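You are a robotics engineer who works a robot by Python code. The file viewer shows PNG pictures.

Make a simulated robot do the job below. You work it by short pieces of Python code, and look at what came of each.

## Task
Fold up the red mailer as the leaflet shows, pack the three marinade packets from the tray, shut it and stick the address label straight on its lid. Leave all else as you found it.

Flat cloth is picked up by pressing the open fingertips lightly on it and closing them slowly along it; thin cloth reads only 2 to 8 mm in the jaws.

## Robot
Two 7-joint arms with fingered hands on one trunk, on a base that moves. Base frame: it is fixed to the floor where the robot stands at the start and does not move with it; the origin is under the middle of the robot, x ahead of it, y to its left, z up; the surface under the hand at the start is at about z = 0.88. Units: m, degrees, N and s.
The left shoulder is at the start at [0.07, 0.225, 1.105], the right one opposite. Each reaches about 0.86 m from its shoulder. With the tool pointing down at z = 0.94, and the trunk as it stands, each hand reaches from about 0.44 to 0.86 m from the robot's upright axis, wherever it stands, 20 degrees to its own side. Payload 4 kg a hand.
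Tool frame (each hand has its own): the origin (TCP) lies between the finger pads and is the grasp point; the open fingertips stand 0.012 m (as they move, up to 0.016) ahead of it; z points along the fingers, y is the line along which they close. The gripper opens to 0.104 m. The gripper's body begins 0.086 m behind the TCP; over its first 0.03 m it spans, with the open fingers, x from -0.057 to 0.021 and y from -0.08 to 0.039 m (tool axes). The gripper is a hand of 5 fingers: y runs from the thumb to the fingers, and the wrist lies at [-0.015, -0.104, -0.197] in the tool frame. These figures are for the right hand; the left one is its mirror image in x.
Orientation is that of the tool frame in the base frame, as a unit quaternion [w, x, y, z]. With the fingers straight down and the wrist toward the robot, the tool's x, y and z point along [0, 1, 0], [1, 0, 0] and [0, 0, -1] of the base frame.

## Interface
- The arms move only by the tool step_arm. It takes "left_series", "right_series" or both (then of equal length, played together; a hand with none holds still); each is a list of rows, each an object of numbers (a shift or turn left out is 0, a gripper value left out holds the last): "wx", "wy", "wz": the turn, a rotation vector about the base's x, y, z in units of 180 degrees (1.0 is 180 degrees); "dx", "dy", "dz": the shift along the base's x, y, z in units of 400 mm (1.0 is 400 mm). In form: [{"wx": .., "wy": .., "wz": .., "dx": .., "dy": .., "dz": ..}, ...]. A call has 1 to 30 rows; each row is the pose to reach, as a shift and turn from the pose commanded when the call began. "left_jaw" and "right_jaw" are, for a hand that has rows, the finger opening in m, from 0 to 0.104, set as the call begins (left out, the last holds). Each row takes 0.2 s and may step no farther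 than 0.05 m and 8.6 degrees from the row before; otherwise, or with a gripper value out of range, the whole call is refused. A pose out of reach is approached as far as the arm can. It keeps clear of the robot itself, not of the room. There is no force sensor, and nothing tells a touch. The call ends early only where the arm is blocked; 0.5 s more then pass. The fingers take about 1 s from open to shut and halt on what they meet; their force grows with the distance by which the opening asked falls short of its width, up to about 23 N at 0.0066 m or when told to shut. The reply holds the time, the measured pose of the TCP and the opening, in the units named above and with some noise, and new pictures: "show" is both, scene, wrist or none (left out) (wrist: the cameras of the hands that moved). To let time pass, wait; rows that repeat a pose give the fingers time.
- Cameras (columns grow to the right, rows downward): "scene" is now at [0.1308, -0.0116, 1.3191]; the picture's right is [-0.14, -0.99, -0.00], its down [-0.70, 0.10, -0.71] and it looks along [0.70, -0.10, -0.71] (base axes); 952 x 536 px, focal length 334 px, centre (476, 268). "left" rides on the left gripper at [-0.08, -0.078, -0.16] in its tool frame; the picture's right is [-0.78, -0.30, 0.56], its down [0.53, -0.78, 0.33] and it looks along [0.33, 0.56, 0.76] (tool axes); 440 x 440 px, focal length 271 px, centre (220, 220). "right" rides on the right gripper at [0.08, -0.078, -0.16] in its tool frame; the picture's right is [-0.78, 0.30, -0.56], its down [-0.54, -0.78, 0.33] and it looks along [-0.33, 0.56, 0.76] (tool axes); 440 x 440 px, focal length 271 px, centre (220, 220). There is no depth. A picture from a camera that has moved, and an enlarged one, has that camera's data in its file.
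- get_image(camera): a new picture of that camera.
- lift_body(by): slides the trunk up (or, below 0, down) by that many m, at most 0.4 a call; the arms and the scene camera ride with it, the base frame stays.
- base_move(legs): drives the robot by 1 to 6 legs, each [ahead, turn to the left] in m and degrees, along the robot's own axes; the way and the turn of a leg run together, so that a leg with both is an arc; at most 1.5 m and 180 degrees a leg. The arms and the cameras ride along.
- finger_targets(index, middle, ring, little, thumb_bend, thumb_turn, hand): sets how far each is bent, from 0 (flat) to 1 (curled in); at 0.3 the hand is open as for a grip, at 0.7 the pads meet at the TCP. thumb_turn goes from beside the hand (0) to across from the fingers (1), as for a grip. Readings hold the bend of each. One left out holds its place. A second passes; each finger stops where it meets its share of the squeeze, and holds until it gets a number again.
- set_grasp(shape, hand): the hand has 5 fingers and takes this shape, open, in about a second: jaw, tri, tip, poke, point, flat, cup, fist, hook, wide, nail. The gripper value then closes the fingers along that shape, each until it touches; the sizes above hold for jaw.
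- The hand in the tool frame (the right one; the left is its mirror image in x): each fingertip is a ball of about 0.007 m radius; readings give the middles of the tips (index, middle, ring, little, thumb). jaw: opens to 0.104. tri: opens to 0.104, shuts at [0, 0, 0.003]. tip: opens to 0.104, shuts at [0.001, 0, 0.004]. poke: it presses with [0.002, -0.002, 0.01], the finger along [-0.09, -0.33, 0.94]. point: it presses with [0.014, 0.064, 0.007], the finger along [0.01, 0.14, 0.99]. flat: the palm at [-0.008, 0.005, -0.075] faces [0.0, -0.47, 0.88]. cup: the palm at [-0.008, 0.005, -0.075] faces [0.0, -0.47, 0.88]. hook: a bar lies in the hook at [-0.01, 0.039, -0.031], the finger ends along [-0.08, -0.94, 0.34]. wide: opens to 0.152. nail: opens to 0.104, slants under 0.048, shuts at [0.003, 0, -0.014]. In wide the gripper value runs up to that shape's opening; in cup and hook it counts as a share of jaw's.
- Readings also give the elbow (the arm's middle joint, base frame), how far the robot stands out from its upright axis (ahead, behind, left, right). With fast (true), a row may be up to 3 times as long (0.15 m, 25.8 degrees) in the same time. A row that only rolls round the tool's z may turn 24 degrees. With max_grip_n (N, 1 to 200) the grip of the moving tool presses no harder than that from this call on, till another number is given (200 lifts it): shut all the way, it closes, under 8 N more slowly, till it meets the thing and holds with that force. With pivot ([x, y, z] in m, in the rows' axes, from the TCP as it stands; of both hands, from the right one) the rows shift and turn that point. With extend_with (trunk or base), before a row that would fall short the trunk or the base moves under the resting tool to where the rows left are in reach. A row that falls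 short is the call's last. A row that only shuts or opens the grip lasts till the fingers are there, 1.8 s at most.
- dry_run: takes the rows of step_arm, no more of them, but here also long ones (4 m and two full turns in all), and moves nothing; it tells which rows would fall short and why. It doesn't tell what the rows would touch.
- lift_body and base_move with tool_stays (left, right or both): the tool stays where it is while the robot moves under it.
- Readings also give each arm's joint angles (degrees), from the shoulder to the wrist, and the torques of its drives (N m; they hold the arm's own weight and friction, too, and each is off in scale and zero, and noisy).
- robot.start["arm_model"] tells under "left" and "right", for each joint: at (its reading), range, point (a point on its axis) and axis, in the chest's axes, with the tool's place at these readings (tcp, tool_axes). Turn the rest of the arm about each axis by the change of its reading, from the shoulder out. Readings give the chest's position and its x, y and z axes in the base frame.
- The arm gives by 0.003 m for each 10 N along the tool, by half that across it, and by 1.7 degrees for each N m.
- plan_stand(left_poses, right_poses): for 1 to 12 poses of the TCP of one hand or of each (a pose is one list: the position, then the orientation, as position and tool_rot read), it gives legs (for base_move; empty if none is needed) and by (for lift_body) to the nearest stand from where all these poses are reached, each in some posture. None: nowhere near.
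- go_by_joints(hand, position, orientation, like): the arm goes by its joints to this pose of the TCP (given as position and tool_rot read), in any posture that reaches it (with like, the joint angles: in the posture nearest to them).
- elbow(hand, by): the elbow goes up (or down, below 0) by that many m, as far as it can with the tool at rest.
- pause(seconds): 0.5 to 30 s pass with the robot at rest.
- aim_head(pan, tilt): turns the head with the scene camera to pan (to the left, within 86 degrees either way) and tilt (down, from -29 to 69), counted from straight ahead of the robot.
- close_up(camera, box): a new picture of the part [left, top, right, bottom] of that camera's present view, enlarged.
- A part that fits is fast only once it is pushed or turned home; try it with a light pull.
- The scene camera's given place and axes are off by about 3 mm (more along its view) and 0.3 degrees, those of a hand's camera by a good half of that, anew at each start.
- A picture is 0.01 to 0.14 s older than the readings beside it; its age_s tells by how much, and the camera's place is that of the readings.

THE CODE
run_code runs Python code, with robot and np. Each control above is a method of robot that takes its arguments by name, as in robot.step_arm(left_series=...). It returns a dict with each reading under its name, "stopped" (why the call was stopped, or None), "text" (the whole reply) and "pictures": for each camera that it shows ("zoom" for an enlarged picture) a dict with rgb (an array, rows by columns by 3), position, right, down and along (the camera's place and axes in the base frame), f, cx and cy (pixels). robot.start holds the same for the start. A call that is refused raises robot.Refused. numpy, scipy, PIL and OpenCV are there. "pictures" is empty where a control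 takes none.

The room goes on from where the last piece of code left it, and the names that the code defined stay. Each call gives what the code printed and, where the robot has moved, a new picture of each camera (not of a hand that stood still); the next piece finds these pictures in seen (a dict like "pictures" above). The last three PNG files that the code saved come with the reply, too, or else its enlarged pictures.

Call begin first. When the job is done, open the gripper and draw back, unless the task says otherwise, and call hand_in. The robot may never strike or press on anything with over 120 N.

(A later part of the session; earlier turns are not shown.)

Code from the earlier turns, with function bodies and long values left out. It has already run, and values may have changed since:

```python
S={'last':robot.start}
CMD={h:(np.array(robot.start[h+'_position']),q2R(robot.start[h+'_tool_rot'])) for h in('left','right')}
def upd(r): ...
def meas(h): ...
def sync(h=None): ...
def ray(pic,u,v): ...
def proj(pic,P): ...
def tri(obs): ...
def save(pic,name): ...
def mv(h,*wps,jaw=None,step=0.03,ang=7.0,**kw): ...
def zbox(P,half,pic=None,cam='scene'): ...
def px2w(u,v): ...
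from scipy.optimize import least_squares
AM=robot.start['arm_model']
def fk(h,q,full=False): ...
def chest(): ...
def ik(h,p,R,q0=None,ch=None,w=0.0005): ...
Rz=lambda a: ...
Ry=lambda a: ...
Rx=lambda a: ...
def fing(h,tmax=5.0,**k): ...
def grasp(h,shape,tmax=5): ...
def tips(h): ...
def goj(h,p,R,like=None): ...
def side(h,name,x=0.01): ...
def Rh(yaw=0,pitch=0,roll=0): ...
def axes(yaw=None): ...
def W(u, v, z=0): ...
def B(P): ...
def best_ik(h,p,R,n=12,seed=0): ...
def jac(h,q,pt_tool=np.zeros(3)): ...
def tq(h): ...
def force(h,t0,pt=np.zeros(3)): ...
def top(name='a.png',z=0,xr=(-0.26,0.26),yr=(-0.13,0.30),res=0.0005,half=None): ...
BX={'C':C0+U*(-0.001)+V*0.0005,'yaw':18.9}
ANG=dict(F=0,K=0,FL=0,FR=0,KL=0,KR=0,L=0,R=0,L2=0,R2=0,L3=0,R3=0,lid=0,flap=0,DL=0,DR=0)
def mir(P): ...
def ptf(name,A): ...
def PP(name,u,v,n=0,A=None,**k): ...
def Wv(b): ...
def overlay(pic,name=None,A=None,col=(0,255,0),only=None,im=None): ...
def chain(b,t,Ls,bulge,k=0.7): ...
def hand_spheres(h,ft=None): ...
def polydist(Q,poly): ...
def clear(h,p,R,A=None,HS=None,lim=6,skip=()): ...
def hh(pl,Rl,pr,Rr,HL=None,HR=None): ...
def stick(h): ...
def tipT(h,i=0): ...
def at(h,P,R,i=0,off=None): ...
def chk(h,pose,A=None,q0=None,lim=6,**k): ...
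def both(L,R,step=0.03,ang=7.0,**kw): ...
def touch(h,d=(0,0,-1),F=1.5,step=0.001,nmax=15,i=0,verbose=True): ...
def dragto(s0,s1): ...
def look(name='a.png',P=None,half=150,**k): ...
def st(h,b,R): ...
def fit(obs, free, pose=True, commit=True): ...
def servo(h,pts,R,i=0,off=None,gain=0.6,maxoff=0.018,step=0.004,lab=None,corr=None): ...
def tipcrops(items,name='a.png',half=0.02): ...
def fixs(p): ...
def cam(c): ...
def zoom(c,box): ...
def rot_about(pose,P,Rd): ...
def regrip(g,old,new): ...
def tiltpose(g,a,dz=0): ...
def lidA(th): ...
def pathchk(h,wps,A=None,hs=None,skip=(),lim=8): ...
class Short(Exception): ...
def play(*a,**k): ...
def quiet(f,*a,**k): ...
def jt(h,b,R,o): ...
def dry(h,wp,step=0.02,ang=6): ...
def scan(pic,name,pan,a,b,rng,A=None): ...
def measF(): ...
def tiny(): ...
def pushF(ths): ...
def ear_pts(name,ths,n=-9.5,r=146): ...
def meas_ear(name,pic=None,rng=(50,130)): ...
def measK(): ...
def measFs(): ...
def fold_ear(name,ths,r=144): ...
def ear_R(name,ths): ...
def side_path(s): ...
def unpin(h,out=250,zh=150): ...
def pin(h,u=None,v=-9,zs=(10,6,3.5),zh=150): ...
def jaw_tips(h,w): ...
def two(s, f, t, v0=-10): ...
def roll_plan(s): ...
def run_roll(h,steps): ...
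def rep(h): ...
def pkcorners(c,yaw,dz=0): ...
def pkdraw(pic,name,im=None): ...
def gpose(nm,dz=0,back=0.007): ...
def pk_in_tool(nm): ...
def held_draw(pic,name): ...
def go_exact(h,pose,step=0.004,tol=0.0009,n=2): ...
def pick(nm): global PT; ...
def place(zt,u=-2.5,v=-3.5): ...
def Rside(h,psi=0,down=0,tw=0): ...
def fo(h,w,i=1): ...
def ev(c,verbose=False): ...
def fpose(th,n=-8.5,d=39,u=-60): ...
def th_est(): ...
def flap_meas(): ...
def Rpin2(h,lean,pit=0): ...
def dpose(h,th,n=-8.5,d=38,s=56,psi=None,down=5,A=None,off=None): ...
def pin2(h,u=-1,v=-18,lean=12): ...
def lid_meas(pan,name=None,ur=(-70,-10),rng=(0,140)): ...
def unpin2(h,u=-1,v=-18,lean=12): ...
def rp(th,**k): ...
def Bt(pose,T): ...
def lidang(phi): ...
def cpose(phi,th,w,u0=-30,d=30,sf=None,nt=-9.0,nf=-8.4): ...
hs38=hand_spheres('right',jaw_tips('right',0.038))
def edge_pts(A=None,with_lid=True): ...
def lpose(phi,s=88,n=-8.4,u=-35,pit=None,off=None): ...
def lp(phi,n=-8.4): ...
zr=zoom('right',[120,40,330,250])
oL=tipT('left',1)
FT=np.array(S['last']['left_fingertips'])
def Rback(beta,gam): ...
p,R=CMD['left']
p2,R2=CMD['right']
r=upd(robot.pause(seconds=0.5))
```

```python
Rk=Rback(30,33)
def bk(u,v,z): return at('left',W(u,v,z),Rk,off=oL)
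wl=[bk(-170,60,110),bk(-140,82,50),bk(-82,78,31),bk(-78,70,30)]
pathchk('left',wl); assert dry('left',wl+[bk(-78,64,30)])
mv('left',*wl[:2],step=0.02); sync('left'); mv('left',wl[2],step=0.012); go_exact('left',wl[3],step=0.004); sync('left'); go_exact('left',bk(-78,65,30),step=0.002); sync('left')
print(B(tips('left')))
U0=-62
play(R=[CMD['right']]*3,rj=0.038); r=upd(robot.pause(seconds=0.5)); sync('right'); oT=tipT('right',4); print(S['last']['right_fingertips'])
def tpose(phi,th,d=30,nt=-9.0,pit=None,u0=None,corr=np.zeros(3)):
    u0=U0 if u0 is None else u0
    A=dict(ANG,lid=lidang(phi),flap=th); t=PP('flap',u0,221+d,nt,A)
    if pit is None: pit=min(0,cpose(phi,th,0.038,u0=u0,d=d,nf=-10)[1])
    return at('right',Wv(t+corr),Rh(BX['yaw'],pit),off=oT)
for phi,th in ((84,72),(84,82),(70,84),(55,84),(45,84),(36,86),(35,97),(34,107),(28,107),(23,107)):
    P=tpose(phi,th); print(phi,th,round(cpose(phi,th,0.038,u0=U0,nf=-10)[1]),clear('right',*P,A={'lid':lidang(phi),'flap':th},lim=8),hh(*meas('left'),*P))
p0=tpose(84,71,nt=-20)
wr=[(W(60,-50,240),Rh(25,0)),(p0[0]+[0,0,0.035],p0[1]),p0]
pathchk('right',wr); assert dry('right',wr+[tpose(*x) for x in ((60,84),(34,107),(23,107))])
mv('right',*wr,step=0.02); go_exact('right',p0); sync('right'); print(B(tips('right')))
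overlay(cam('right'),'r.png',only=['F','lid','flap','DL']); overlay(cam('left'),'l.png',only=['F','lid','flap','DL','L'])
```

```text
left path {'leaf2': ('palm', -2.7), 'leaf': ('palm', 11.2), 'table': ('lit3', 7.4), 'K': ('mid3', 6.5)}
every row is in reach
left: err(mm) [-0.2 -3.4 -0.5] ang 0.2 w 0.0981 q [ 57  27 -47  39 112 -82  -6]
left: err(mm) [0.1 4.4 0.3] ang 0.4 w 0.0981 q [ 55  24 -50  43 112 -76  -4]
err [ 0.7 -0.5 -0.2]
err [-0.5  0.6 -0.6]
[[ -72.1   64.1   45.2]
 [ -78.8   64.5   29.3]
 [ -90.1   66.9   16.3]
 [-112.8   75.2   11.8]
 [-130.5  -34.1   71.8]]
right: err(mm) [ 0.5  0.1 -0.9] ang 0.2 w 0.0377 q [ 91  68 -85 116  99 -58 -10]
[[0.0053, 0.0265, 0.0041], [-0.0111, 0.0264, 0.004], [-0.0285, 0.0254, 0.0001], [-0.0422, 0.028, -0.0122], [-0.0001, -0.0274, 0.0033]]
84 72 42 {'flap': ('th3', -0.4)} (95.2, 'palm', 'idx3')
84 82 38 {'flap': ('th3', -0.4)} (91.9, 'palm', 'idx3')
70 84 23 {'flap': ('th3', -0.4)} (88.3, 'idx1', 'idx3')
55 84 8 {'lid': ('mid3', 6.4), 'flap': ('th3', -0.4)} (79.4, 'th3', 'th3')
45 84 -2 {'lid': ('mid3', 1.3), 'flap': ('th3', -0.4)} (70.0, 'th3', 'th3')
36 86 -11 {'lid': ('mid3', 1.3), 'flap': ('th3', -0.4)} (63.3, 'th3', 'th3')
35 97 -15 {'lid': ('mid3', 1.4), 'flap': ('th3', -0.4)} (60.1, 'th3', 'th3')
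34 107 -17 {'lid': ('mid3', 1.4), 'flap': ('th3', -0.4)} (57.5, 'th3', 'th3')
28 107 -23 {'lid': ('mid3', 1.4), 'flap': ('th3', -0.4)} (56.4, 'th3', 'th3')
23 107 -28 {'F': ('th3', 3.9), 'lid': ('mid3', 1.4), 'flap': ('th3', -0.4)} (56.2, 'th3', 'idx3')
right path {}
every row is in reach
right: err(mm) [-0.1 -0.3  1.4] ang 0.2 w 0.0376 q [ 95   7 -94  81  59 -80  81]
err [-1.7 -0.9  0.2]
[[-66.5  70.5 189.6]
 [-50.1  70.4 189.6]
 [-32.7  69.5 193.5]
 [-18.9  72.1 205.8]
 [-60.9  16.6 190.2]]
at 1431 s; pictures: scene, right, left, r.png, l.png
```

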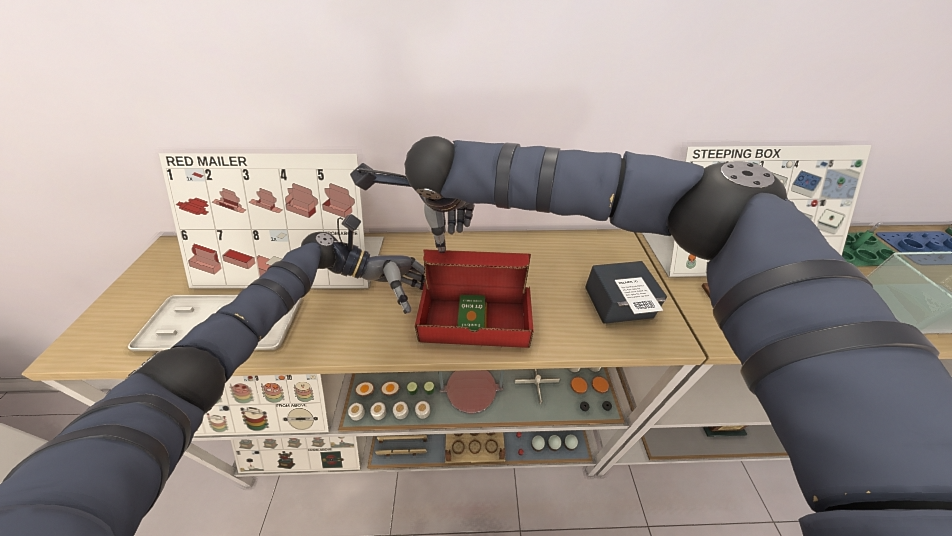

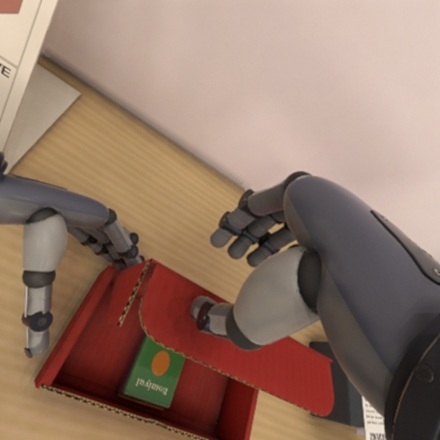

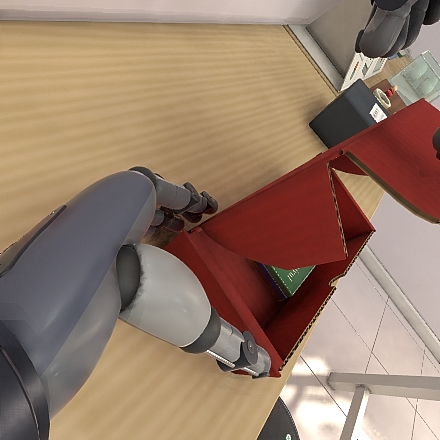

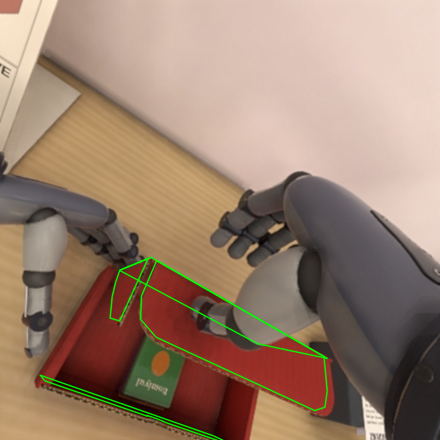

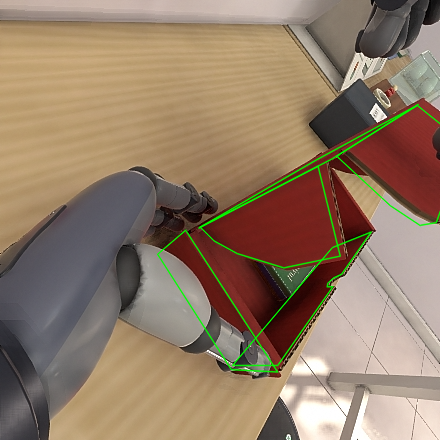

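```python
t0=tq('right'); t0l=tq('left')
def solve_t(d=30):
    b=B(tips('right')[4])
    s=least_squares(lambda x:(PP('flap',U0,221+d,-8.6,lid=lidang(x[0]),flap=x[1])-b)[1:],[50,90]); return s.x.round(1)
def show(phi,th):
    A=dict(ANG,lid=lidang(phi),flap=th)
    overlay(zoom('left',[200,140,440,380]),'l.png',A=A,only=['F','lid','flap','DL'])
    z=zbox(W(0,0,80),110); overlay(z,'z.png',A=A,only=['F','lid','flap','R','L'])
for phi,th in ((84,73),(83,84),(77,87),(70,87),(64,87),(58,87)):
    quiet(mv,'right',tpose(phi,th),step=0.004); print(phi,th,solve_t(),B(tips('right')[4]),force('right',t0,oT).round(1),force('left',t0l,oL).round(1),B(tips('left')[1]))
show(*solve_t())
```

```text
84 73 [84.7 70.3] [-62.6  17.3 179.8] [-0.4 -0.4  2. ] [0.1 0.3 0. ] [-79.6  63.9  30.2]
83 84 [83.2 81.5] [-61.8  11.7 173.2] [0.1 0.1 2.5] [-0.1  0.4  0.2] [-78.8  64.2  31. ]
77 87 [77.6 89.1] [-62.8  -0.1 164.4] [ 0.5 -0.2  2.7] [ 0.1  0.  -0. ] [-78.8  64.2  31. ]
70 87 [72.  86.2] [-62.3 -10.5 160.1] [ 0.1 -0.4  3.6] [-0.   0.4  0.2] [-78.9  64.2  31. ]
64 87 [65.  85.9] [-61.6 -22.7 151.6] [-0.3 -0.1  4.2] [ 0.  -0.2 -0.1] [-78.8  64.4  30.9]
58 87 [58.7 87.3] [-62.9 -32.5 141.9] [0.2 0.3 3.4] [0.  0.1 0. ] [-78.9  64.3  31. ]
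at 1438 s; pictures: scene, right, l.png, z.png
```

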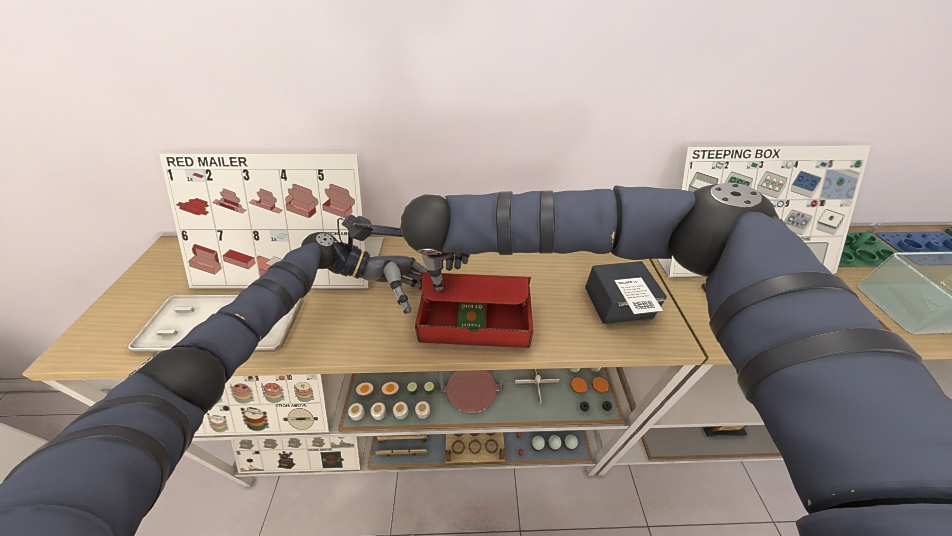

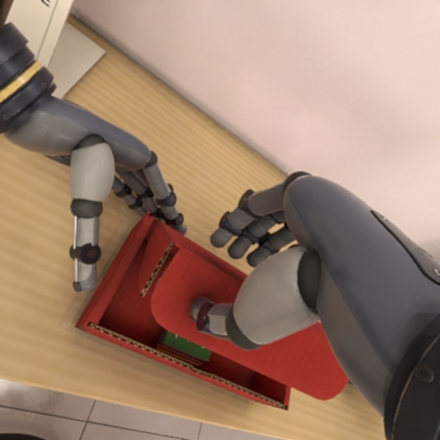

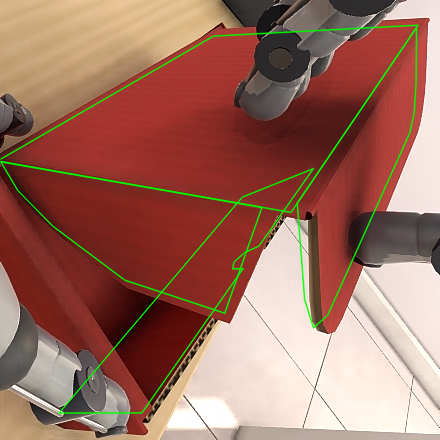

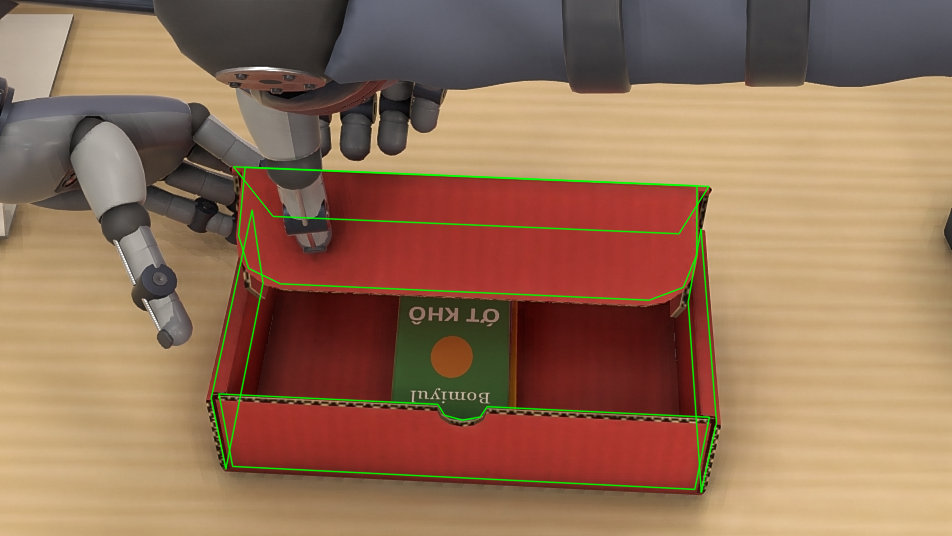

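```python
for phi,th in ((52,87),(46,88),(41,89),(37,91)):
    quiet(mv,'right',tpose(phi,th),step=0.004); print(phi,th,solve_t(),B(tips('right')[4]),force('right',t0,oT).round(1),force('left',t0l,oL).round(1),B(tips('left')[1]))
phi,th=solve_t(); A=dict(ANG,lid=lidang(phi),flap=th)
zl=zoom('left',[240,240,400,400]); save(zl['rgb'],'l0.png'); overlay(zl,'l.png',A=A,only=['F','lid','flap'])
z=zbox(W(0,0,80),110); overlay(z,'z.png',A=A,only=['F','lid','flap','R','L'])
```

```text
52 87 [52.7 88.4] [-63.8 -40.9 131.7] [-0.2 -0.1  3.7] [0.1 0.2 0. ] [-78.8  64.2  31.1]
46 88 [45.9 84.7] [-63.9 -50.  121.8] [-0.9 -0.3  4.1] [ 0.  -0.1  0. ] [-78.8  64.2  31.1]
41 89 [41.1 87.5] [-64.5 -54.4 111.5] [-0.7  0.4  2.7] [-0.1 -0.2 -0.1] [-78.6  64.   31. ]
37 91 [39.1 91.6] [-63.2 -55.  105.8] [-1.   0.5  2.9] [ 0.1 -0.2 -0.1] [-79.   64.2  30.9]
at 1442 s; pictures: scene, right, l0.png, l.png, z.png
```

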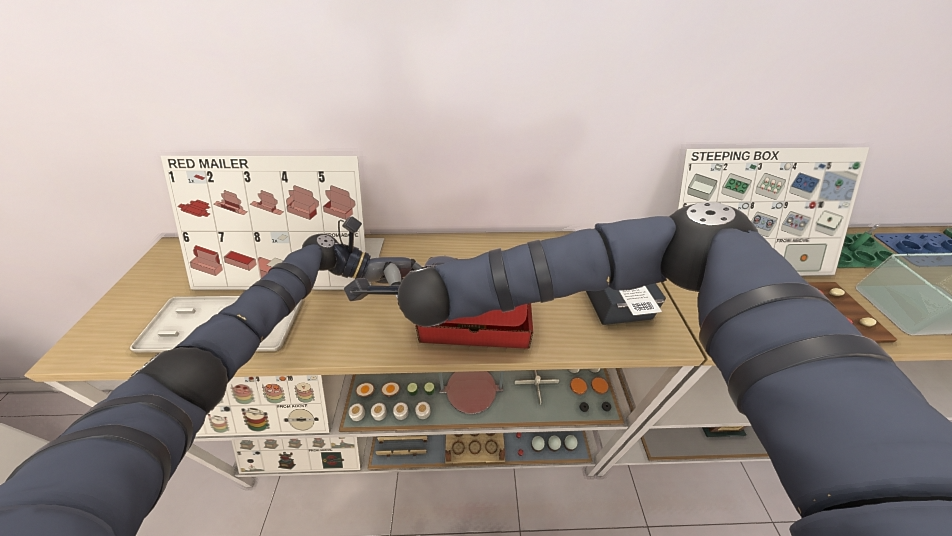

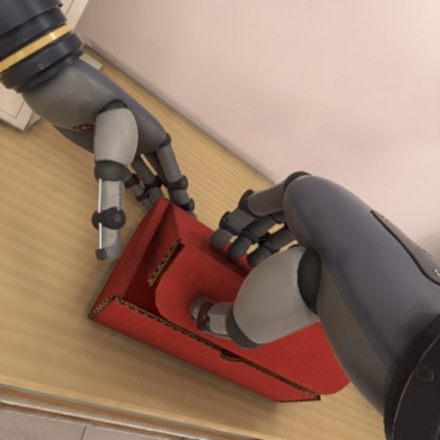

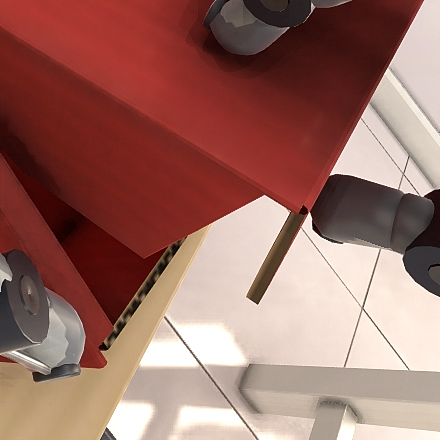

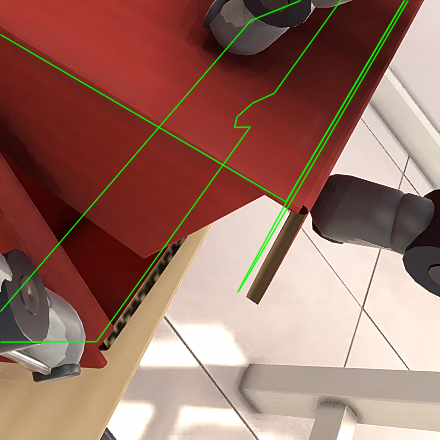

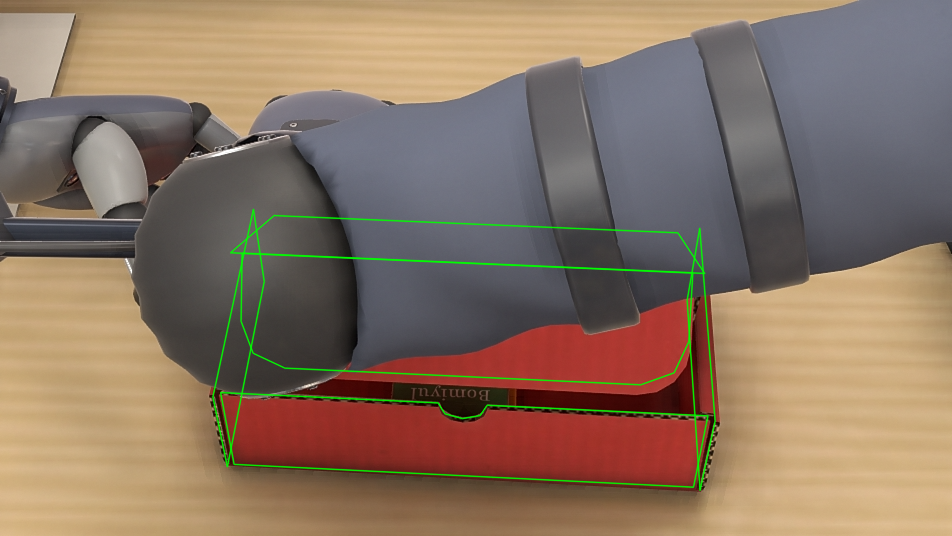

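```python
def on_u(pic,x,y,u):
    o,d=ray(pic,x,y); ob=B(o); db=B(o+d*0.1)-ob; return ob+db*(u-ob[0])/db[0]
print('cam',B(zl['position']))
print('crease',on_u(zl,299,213,-96.5),'model',PP('flap',-96.5,221,0,A))
print('lid corner',on_u(zl,303,209,-101.5))
for u in (-91,-85,-77): print('tip',u,on_u(zl,253,301,u))
print('model tip',PP('flap',-77,271,0,A))
print('wall',on_u(zl,106,345,-109.5),'model',PP('F',-109.5,-113,-0.9))
print('DL tip corner',on_u(zl,145,259,-94),PP('DL',-148.5,198,0,A))
zz=zoom('left',[150,170,330,350]); save(zz['rgb'],'a.png'); overlay(zz,'b.png',A=A,only=['F','lid','K','L'])
```

```text
cam [-216.8   38.5  217.4]
crease [-96.5    -35.6622 121.5359] model [-96.5    -29.9041 124.4027]
lid corner [-101.5     -31.7533  126.8188]
tip -91 [-91.     -59.2994  91.8029]
tip -85 [-85.     -63.9639  85.8126]
tip -77 [-77.     -70.1832  77.8255]
model tip [-77.     -60.3422  84.735 ]
wall [-109.5     -55.7875   59.1165] model [-109.5     -55.814    56.5068]
DL tip corner [-94.    -43.99   71.536] [-94.1476 -41.3319  73.872 ]
at 1442 s; pictures: a.png, b.png
```

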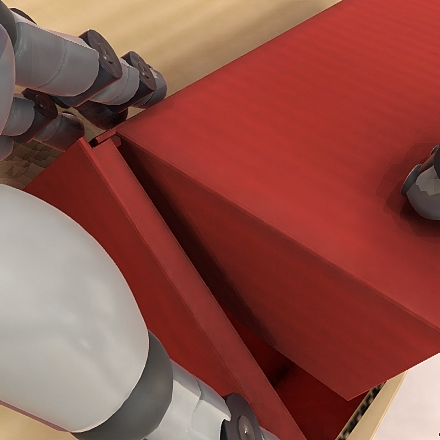

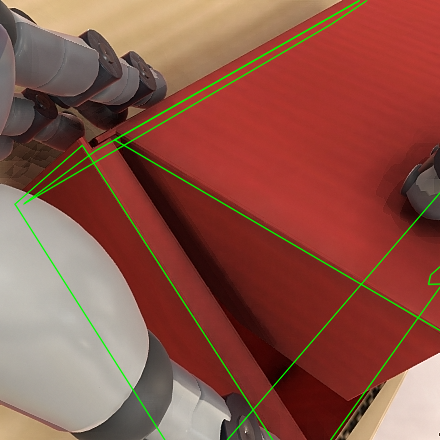

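```python
for phi,th in ((36,96),(35,101),(34.5,105),(34,108)):
    quiet(mv,'right',tpose(phi,th),step=0.003); print(phi,th,solve_t(),B(tips('right')[4]),B(tips('right')[1]),force('right',t0,oT).round(1),force('left',t0l,oL).round(1),B(tips('left')[1]))
def views():
    global zl,z,zr
    phi,th=solve_t(); A=dict(ANG,lid=lidang(phi),flap=th)
    zl=zoom('left',[240,240,400,400]); overlay(zl,'l.png',A=A,only=['F','flap'])
    z=zbox(W(40,-55,60),55); save(z['rgb'],'z.png')
    zr=zoom('right',[70,220,250,400]); save(zr['rgb'],'r.png')
views()
```

```text
36 96 [35.9 91.6] [-62.3 -57.6  99.7] [-51.2  -4.5 111.1] [-2.3  0.5  2.9] [0.7 0.1 0.1] [-78.9  64.3  31. ]
35 101 [35.  97.6] [-63.3 -56.   95.6] [-52.   -3.2 108.2] [-1.3  0.9  2.1] [ 2.3 -0.3  0. ] [-77.5  65.6  29.9]
34.5 105 [ 33.9 101.4] [-64.2 -55.2  92.1] [-53.1  -2.5 106.7] [-2.8  0.9  2.7] [ 3.1 -0.6 -0. ] [-78.7  65.3  30.3]
34 108 [ 34.1 105.9] [-63.9 -53.1  91. ] [-53.2  -1.1 104.7] [-3.1  0.5  3.1] [ 2.3 -0.4  0.1] [-77.6  64.6  29.8]
at 1446 s; pictures: scene, right, l.png, z.png, r.png
```

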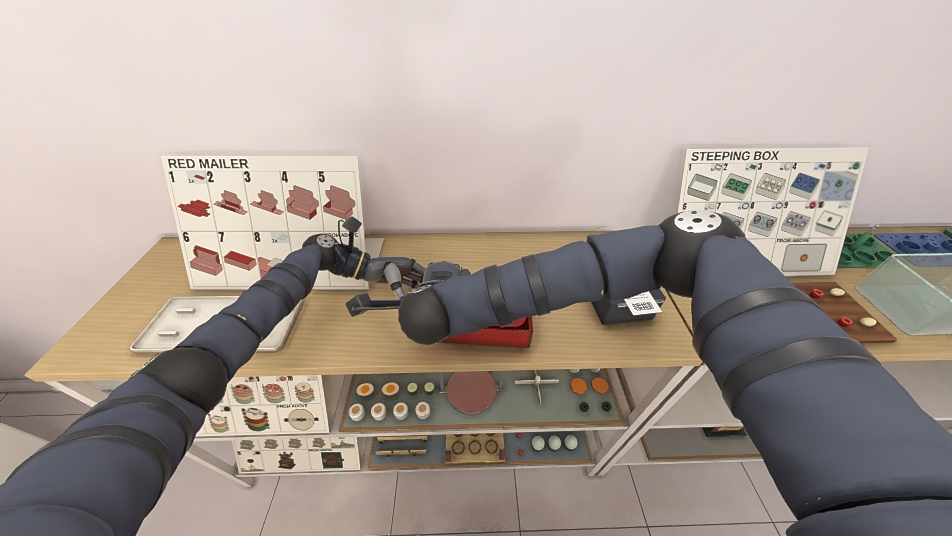

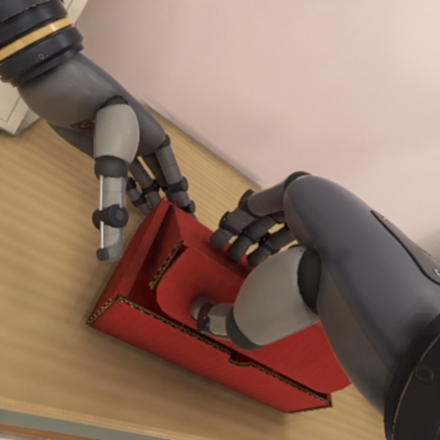

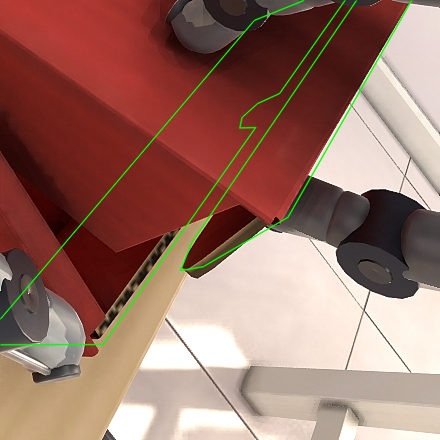

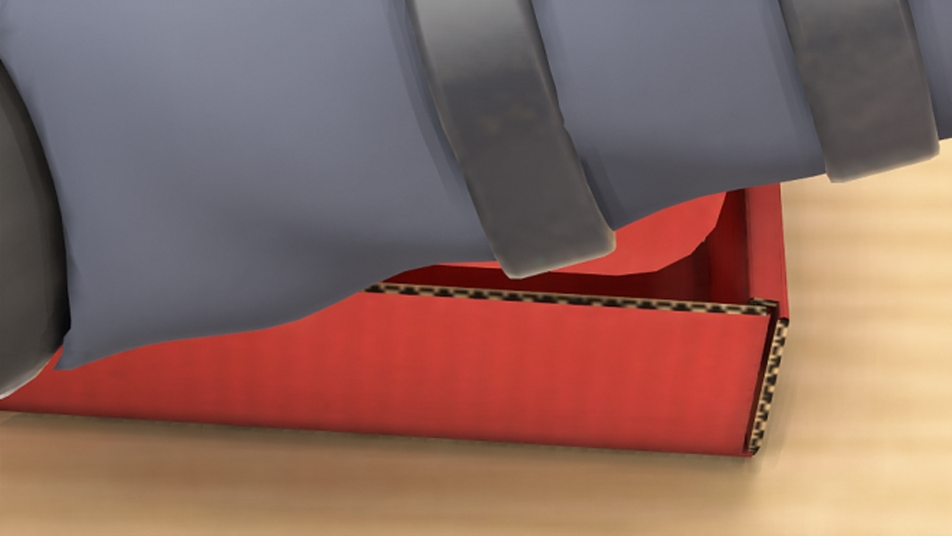

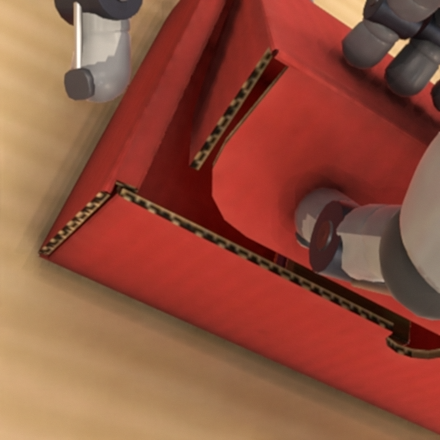

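```python
def vz_line(pic,x,y):
    o,d=ray(pic,x,y); ob=B(o); db=B(o+d*0.1)-ob; d2=db[1:]/np.linalg.norm(db[1:]); return ob[1:],np.array([-d2[1],d2[0]]),ob,db
def tri_vz(obs):
    L=[vz_line(*o) for o in obs]; N=np.array([l[1] for l in L]); c=np.array([l[1]@l[0] for l in L]); x=np.linalg.lstsq(N,c,rcond=None)[0]
    us=[round(float(l[2][0]+l[3][0]*(x[1]-l[2][2])/l[3][2])) for l in L]
    return x.round(1),(N@x-c).round(1),us
print('tip(outer) ',tri_vz([(zl,197,273),(zr,262,246)]),tri_vz([(zl,197,273),(z,560,274)]))
print('rim(inner) ',tri_vz([(zl,160,243),(zr,262,256)]),tri_vz([(zl,160,243),(z,560,291)]))
print('crease',tri_vz([(zl,277,222),(zr,283,64)]))
```

```text
tip(outer)  (array([-56.6,  70.1]), array([-0., -0.]), [-82, -67]) (array([-56.6,  70.1]), array([ 0., -0.]), [-82, 62])
rim(inner)  (array([-51.7,  56. ]), array([0., 0.]), [-75, -60]) (array([-51.5,  56.4]), array([-0., -0.]), [-75, 64])
crease (array([-34.9, 115.4]), array([ 0., -0.]), [-98, -96])
at 1446 s; pictures: none, as the robot has not moved
```

```python
for phi,th in ((34,112),(34,115),(34,118)):
    quiet(mv,'right',tpose(phi,th),step=0.002); print(phi,th,solve_t(),B(tips('right')[4]),B(tips('right')[1]),force('right',t0,oT).round(1),force('left',t0l,oL).round(1),B(tips('left')[1]))
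def views():
    global zl,z,zr
    zl=zoom('left',[250,270,370,390]); save(zl['rgb'],'l.png')
    z=zbox(W(60,-55,60),45); save(z['rgb'],'z.png')
    zr=zoom('right',[70,220,250,400]); save(zr['rgb'],'r.png')
views()
```

```text
34 112 [ 34.4 112.1] [-63.4 -50.   89.8] [-53.3   1.1 103.4] [-2.5  0.4  2.1] [ 3.1 -0.5 -0.2] [-77.9  65.1  29.8]
34 115 [ 34.4 114. ] [-62.2 -49.1  89.4] [-51.5   2.9 103.4] [-3.3  0.3  2.5] [3.4 0.  0.1] [-79.1  65.4  30.4]
34 118 [ 33.7 113.4] [-64.1 -49.8  88.2] [-53.1   2.3 101.4] [-2.2  0.1  1.4] [ 3.6 -0.2 -0.1] [-79.1  65.5  30.3]
at 1447 s; pictures: scene, right, left, l.png, z.png, r.png
```

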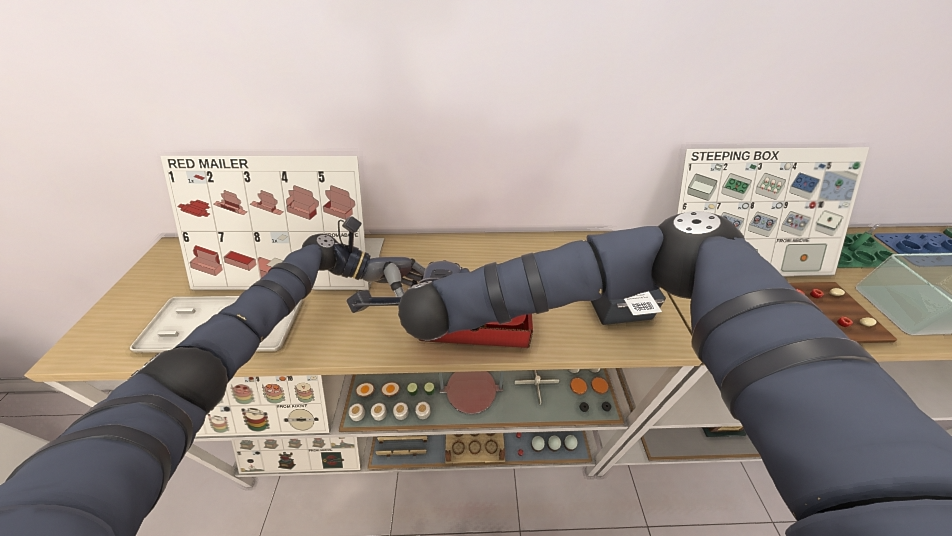

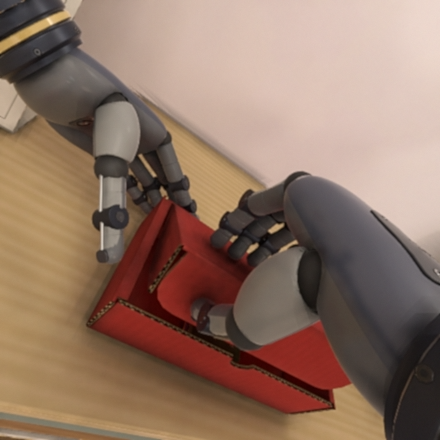

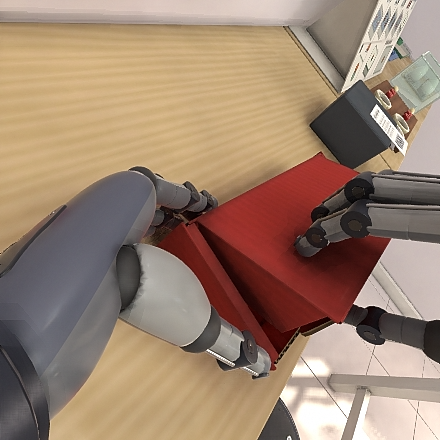

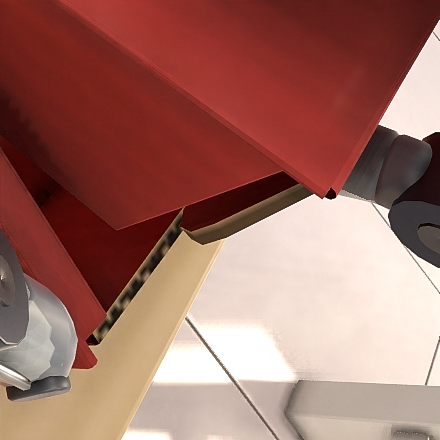

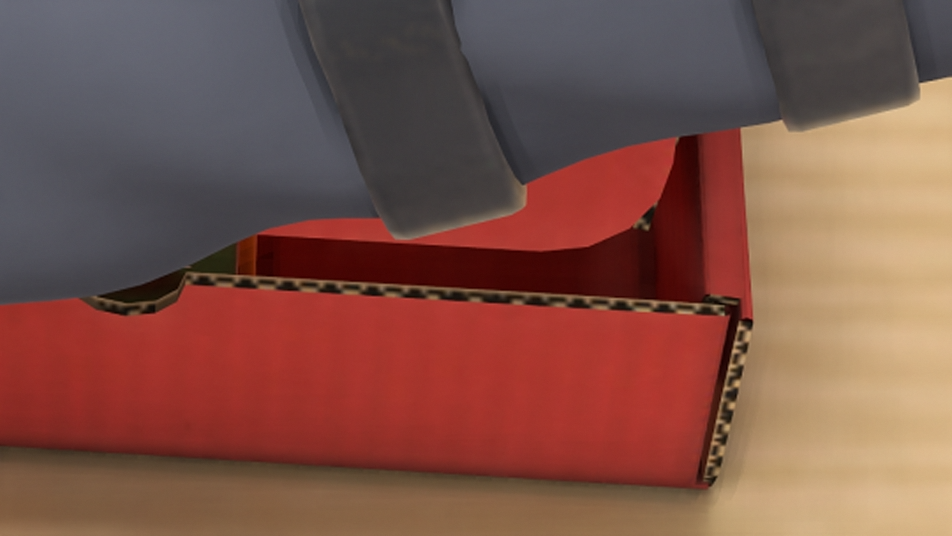

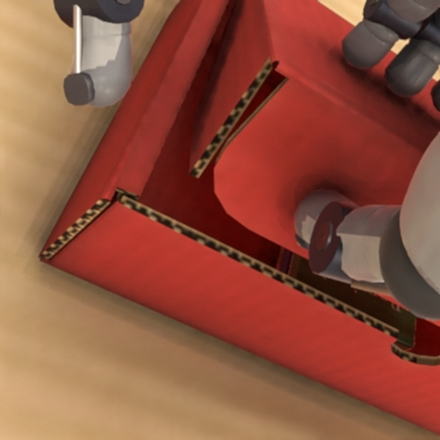

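```python
cr=tri_vz([(zl,328,196),(zr,282,73)]); rim=tri_vz([(zl,150,250),(zr,262,264)]); print('crease',cr,'rim',rim,tri_vz([(zl,150,250),(z,450,286)]))
def tip_from(cre,pic,x,y,Lf=50):
    o,n,_,_=vz_line(pic,x,y)
    f=lambda a:(cre+Lf*np.array([-np.cos(a),-np.sin(a)])+1.4*np.array([-np.sin(a),np.cos(a)])-o)@n
    a=least_squares(f,[1.3]).x[0]; return np.degrees(a).round(1),(cre+Lf*np.array([-np.cos(a),-np.sin(a)])+1.4*np.array([-np.sin(a),np.cos(a)])).round(1)
print(tip_from(cr[0],zr,265,238),tip_from(cr[0],z,450,246))
print('vertex44',tri_vz([(zl,200,243),(zr,224,211)]),'tip50',tri_vz([(zl,198,220),(zr,250,231)]))
```

```text
crease (array([-34.2, 115.5]), array([-0.,  0.]), [-101, -96]) rim (array([-50.7,  55.8]), array([-0., -0.]), [-86, -60]) (array([-51. ,  55.4]), array([0., 0.]), [-86, 59])
(np.float64(46.6), array([-69.6,  80.1])) (np.float64(46.6), array([-69.6,  80.1]))
vertex44 (array([-49.3,  71.2]), array([ 0., -0.]), [-87, -83]) tip50 (array([-48.9,  66.8]), array([ 0., -0.]), [-81, -72])
at 1447 s; pictures: none, as the robot has not moved
```

```python
for phi,th in ((33.5,121),(32,122.5),(30,122.5)):
    quiet(mv,'right',tpose(phi,th),step=0.002); print(phi,th,solve_t(),B(tips('right')[4]),B(tips('right')[1]),force('right',t0,oT).round(1),force('left',t0l,oL).round(1),B(tips('left')[1]))
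views()
```

```text
33.5 121 [ 34.1 116.9] [-62.3 -47.8  88.2] [-51.7   4.8 100.8] [-4.3  0.2  2.7] [ 3.9 -0.4 -0.3] [-79.4  65.7  30.3]
32 122.5 [ 32.6 117.2] [-63.2 -48.5  85.3] [-51.8   3.5  98.7] [-3.6  0.6  2.5] [ 4.7 -0.5 -0.2] [-79.   64.8  31.7]
30 122.5 [ 31.2 123.1] [-63.4 -46.1  82. ] [-52.4   4.   97.4] [-3.1  0.4  2. ] [ 4.6 -0.7 -0.5] [-78.9  65.   31.5]
at 1450 s; pictures: scene, right, l.png, z.png, r.png
```

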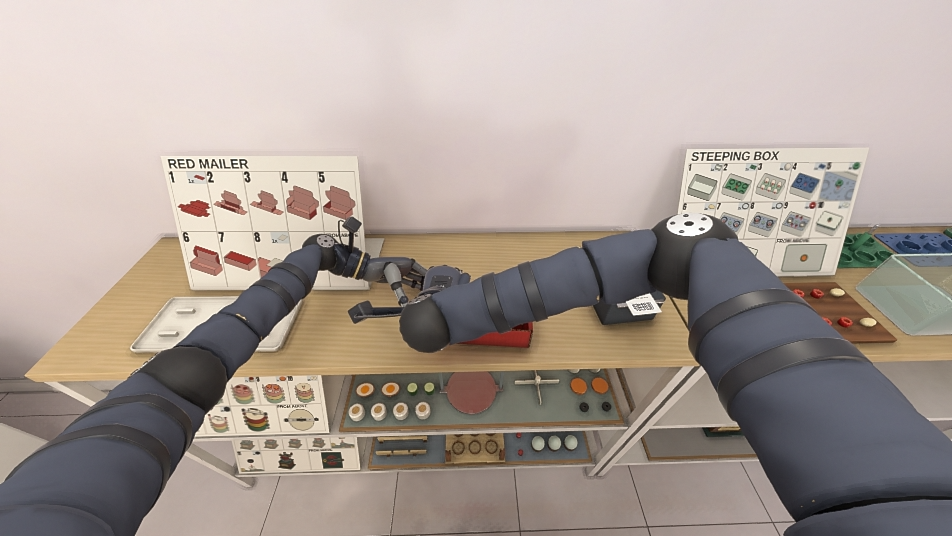

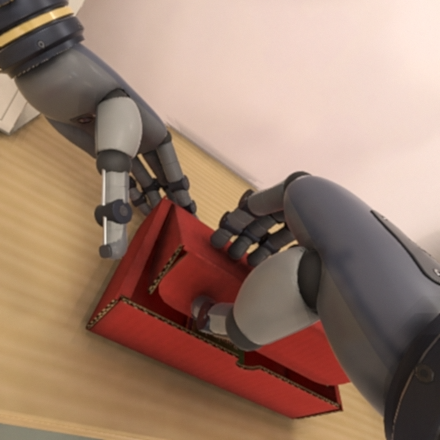

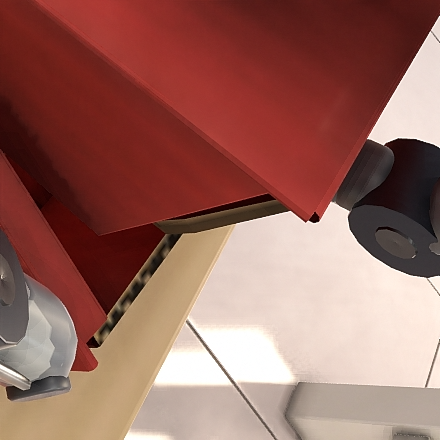

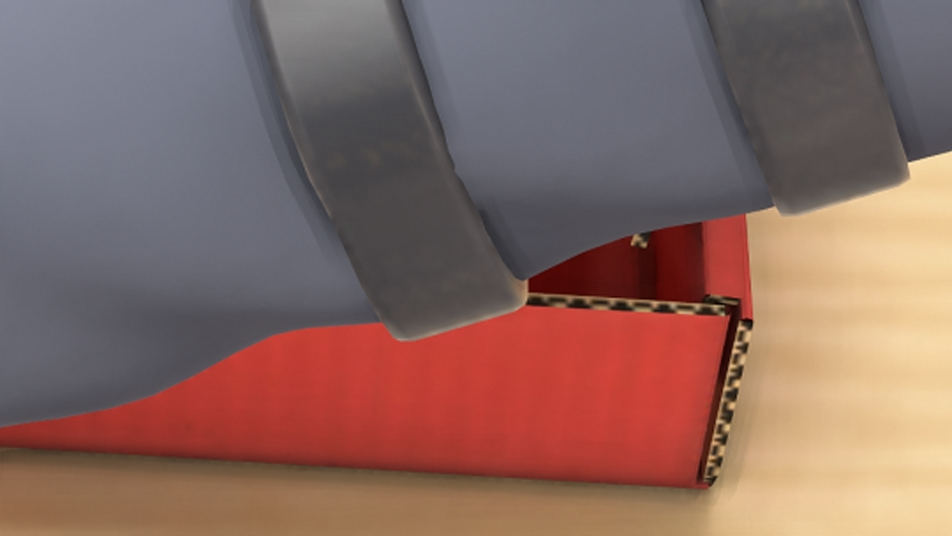

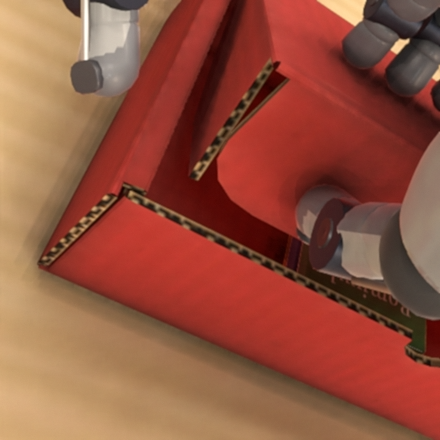

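```python
print(tri_vz([(zl,170,234),(zr,229,200)]),tri_vz([(zl,313,219),(zr,282,73)]))
for phi,th in ((27.5,119),(25,117),(22.5,116)):
    quiet(mv,'right',tpose(phi,th),step=0.002); print(phi,th,solve_t(),B(tips('right')[4]),B(tips('right')[1]),force('right',t0,oT).round(1),force('left',t0l,oL).round(1),B(tips('left')[1]))
views()
```

```text
(array([-46.5,  64.9]), array([-0., -0.]), [-87, -83]) (array([-38.1, 109.6]), array([-0.,  0.]), [-99, -97])
27.5 119 [ 27.8 117.4] [-63.  -50.5  76.6] [-52.3  -1.3  94.9] [-1.8  0.9  1.7] [ 3.4 -0.6  0.2] [-78.8  64.4  31.8]
25 117 [ 24.6 117.2] [-62.1 -51.6  70.8] [-52.6  -2.1  91.9] [-0.4  1.   0.7] [ 3.  -0.3 -0.3] [-78.9  64.2  31.5]
22.5 116 [ 22.7 115.9] [-61.7 -52.7  67.4] [-49.9  -4.7  92.6] [-0.1  1.3 -0.3] [2.7 0.1 0.3] [-80.1  64.8  30.5]
at 1453 s; pictures: scene, right, l.png, z.png, r.png
```

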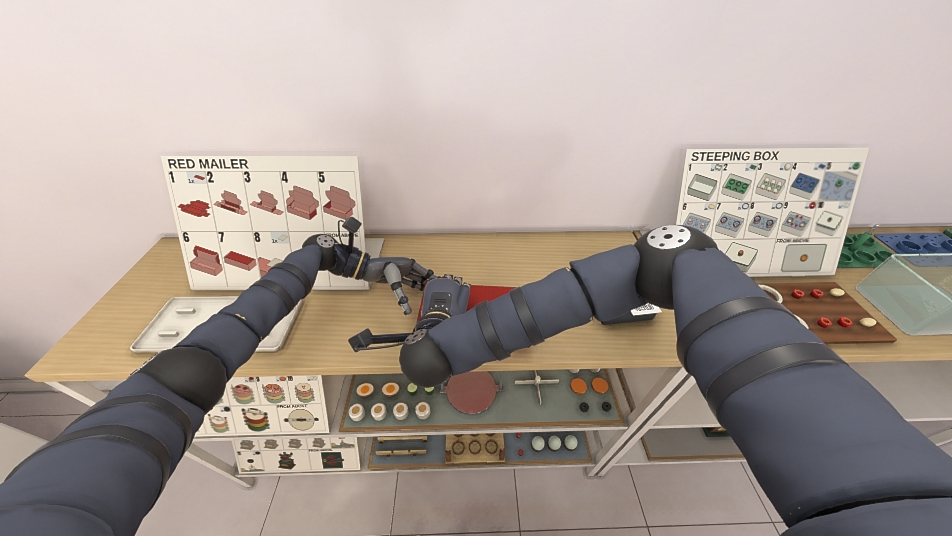

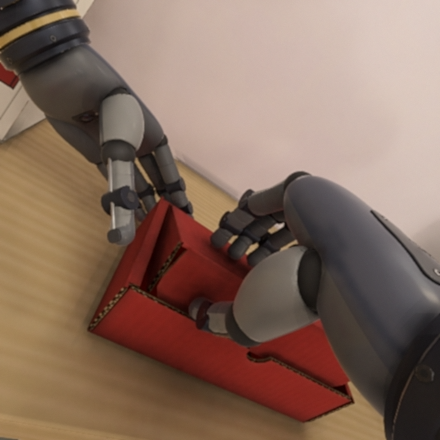

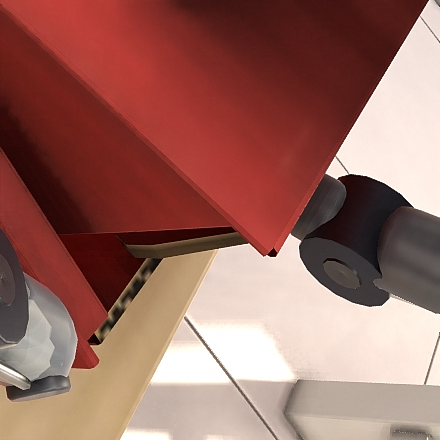

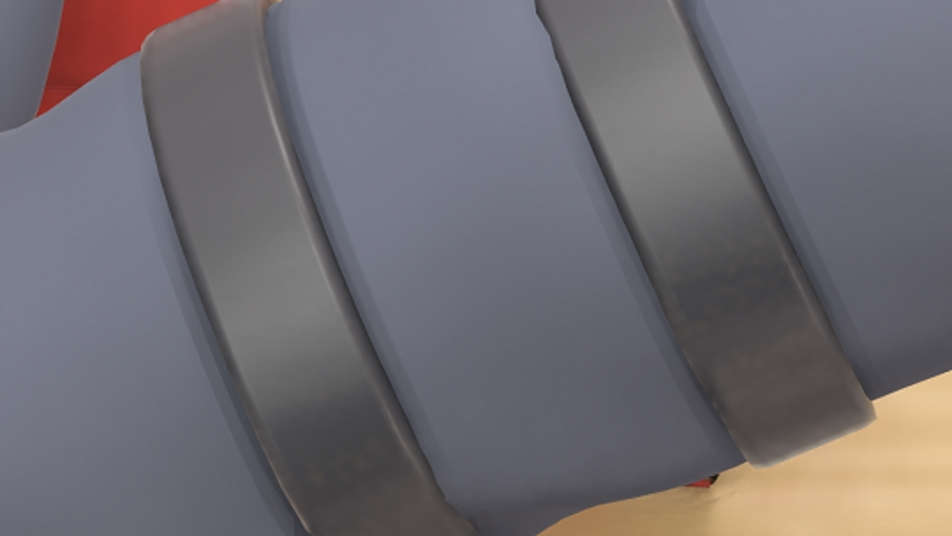

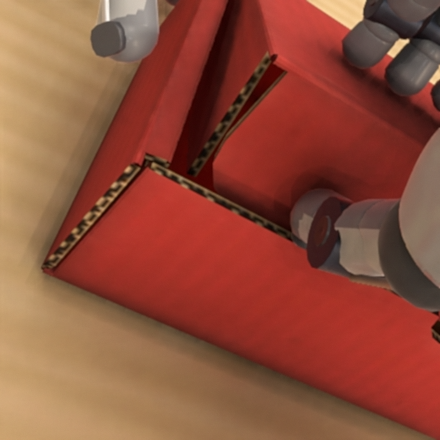

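```python
oM=tipT('right',1); Uu,Vv=axes()
t0=tq('right'); sync('right')
b=B(tips('right')[1]); R=CMD['right'][1]
def fp(v,zz,pit,u=None): return at('right',W(b[0] if u is None else u,v,zz),Rh(BX['yaw'],pit),off=oM)
pit0=cpose(22.5,116,0.038,u0=U0,nf=-10)[1]; print(b,pit0)
for v,zz,pit in ((b[1]-4,b[2]-0.5,pit0),(b[1]-9,b[2]-0.5,pit0+2),(b[1]-14,b[2]-1.5,pit0+8),(b[1]-18,b[2]-6,pit0+14)):
    quiet(mv,'right',fp(v,zz,pit),step=0.002,ang=2); print(B(tips('right')[1]),B(tips('right')[4]),force('right',t0,oM).round(1),force('left',t0l,oL).round(1))
views()
```

```text
[-49.9  -4.7  92.6] -27.328744790926475
[-52.5  -7.3  91. ] [-61.9 -55.7  68. ] [ 1.9 -0.4 -0.2] [ 2.3 -0.  -0.1]
[-51.  -12.   89.9] [-62.2 -60.6  70.3] [3.5 0.1 1. ] [ 0.2  0.2 -0.2]
[-50.8 -17.1  90.7] [-61.7 -68.1  74.3] [ 4.1 -0.4  0.5] [ 0.  -0.4 -0.3]
[-52.  -22.6  84.1] [-62.6 -74.6  74. ] [ 4.6 -0.7 -0.4] [-0.2  0.2  0.3]
at 1458 s; pictures: scene, right, l.png, z.png, r.png
```

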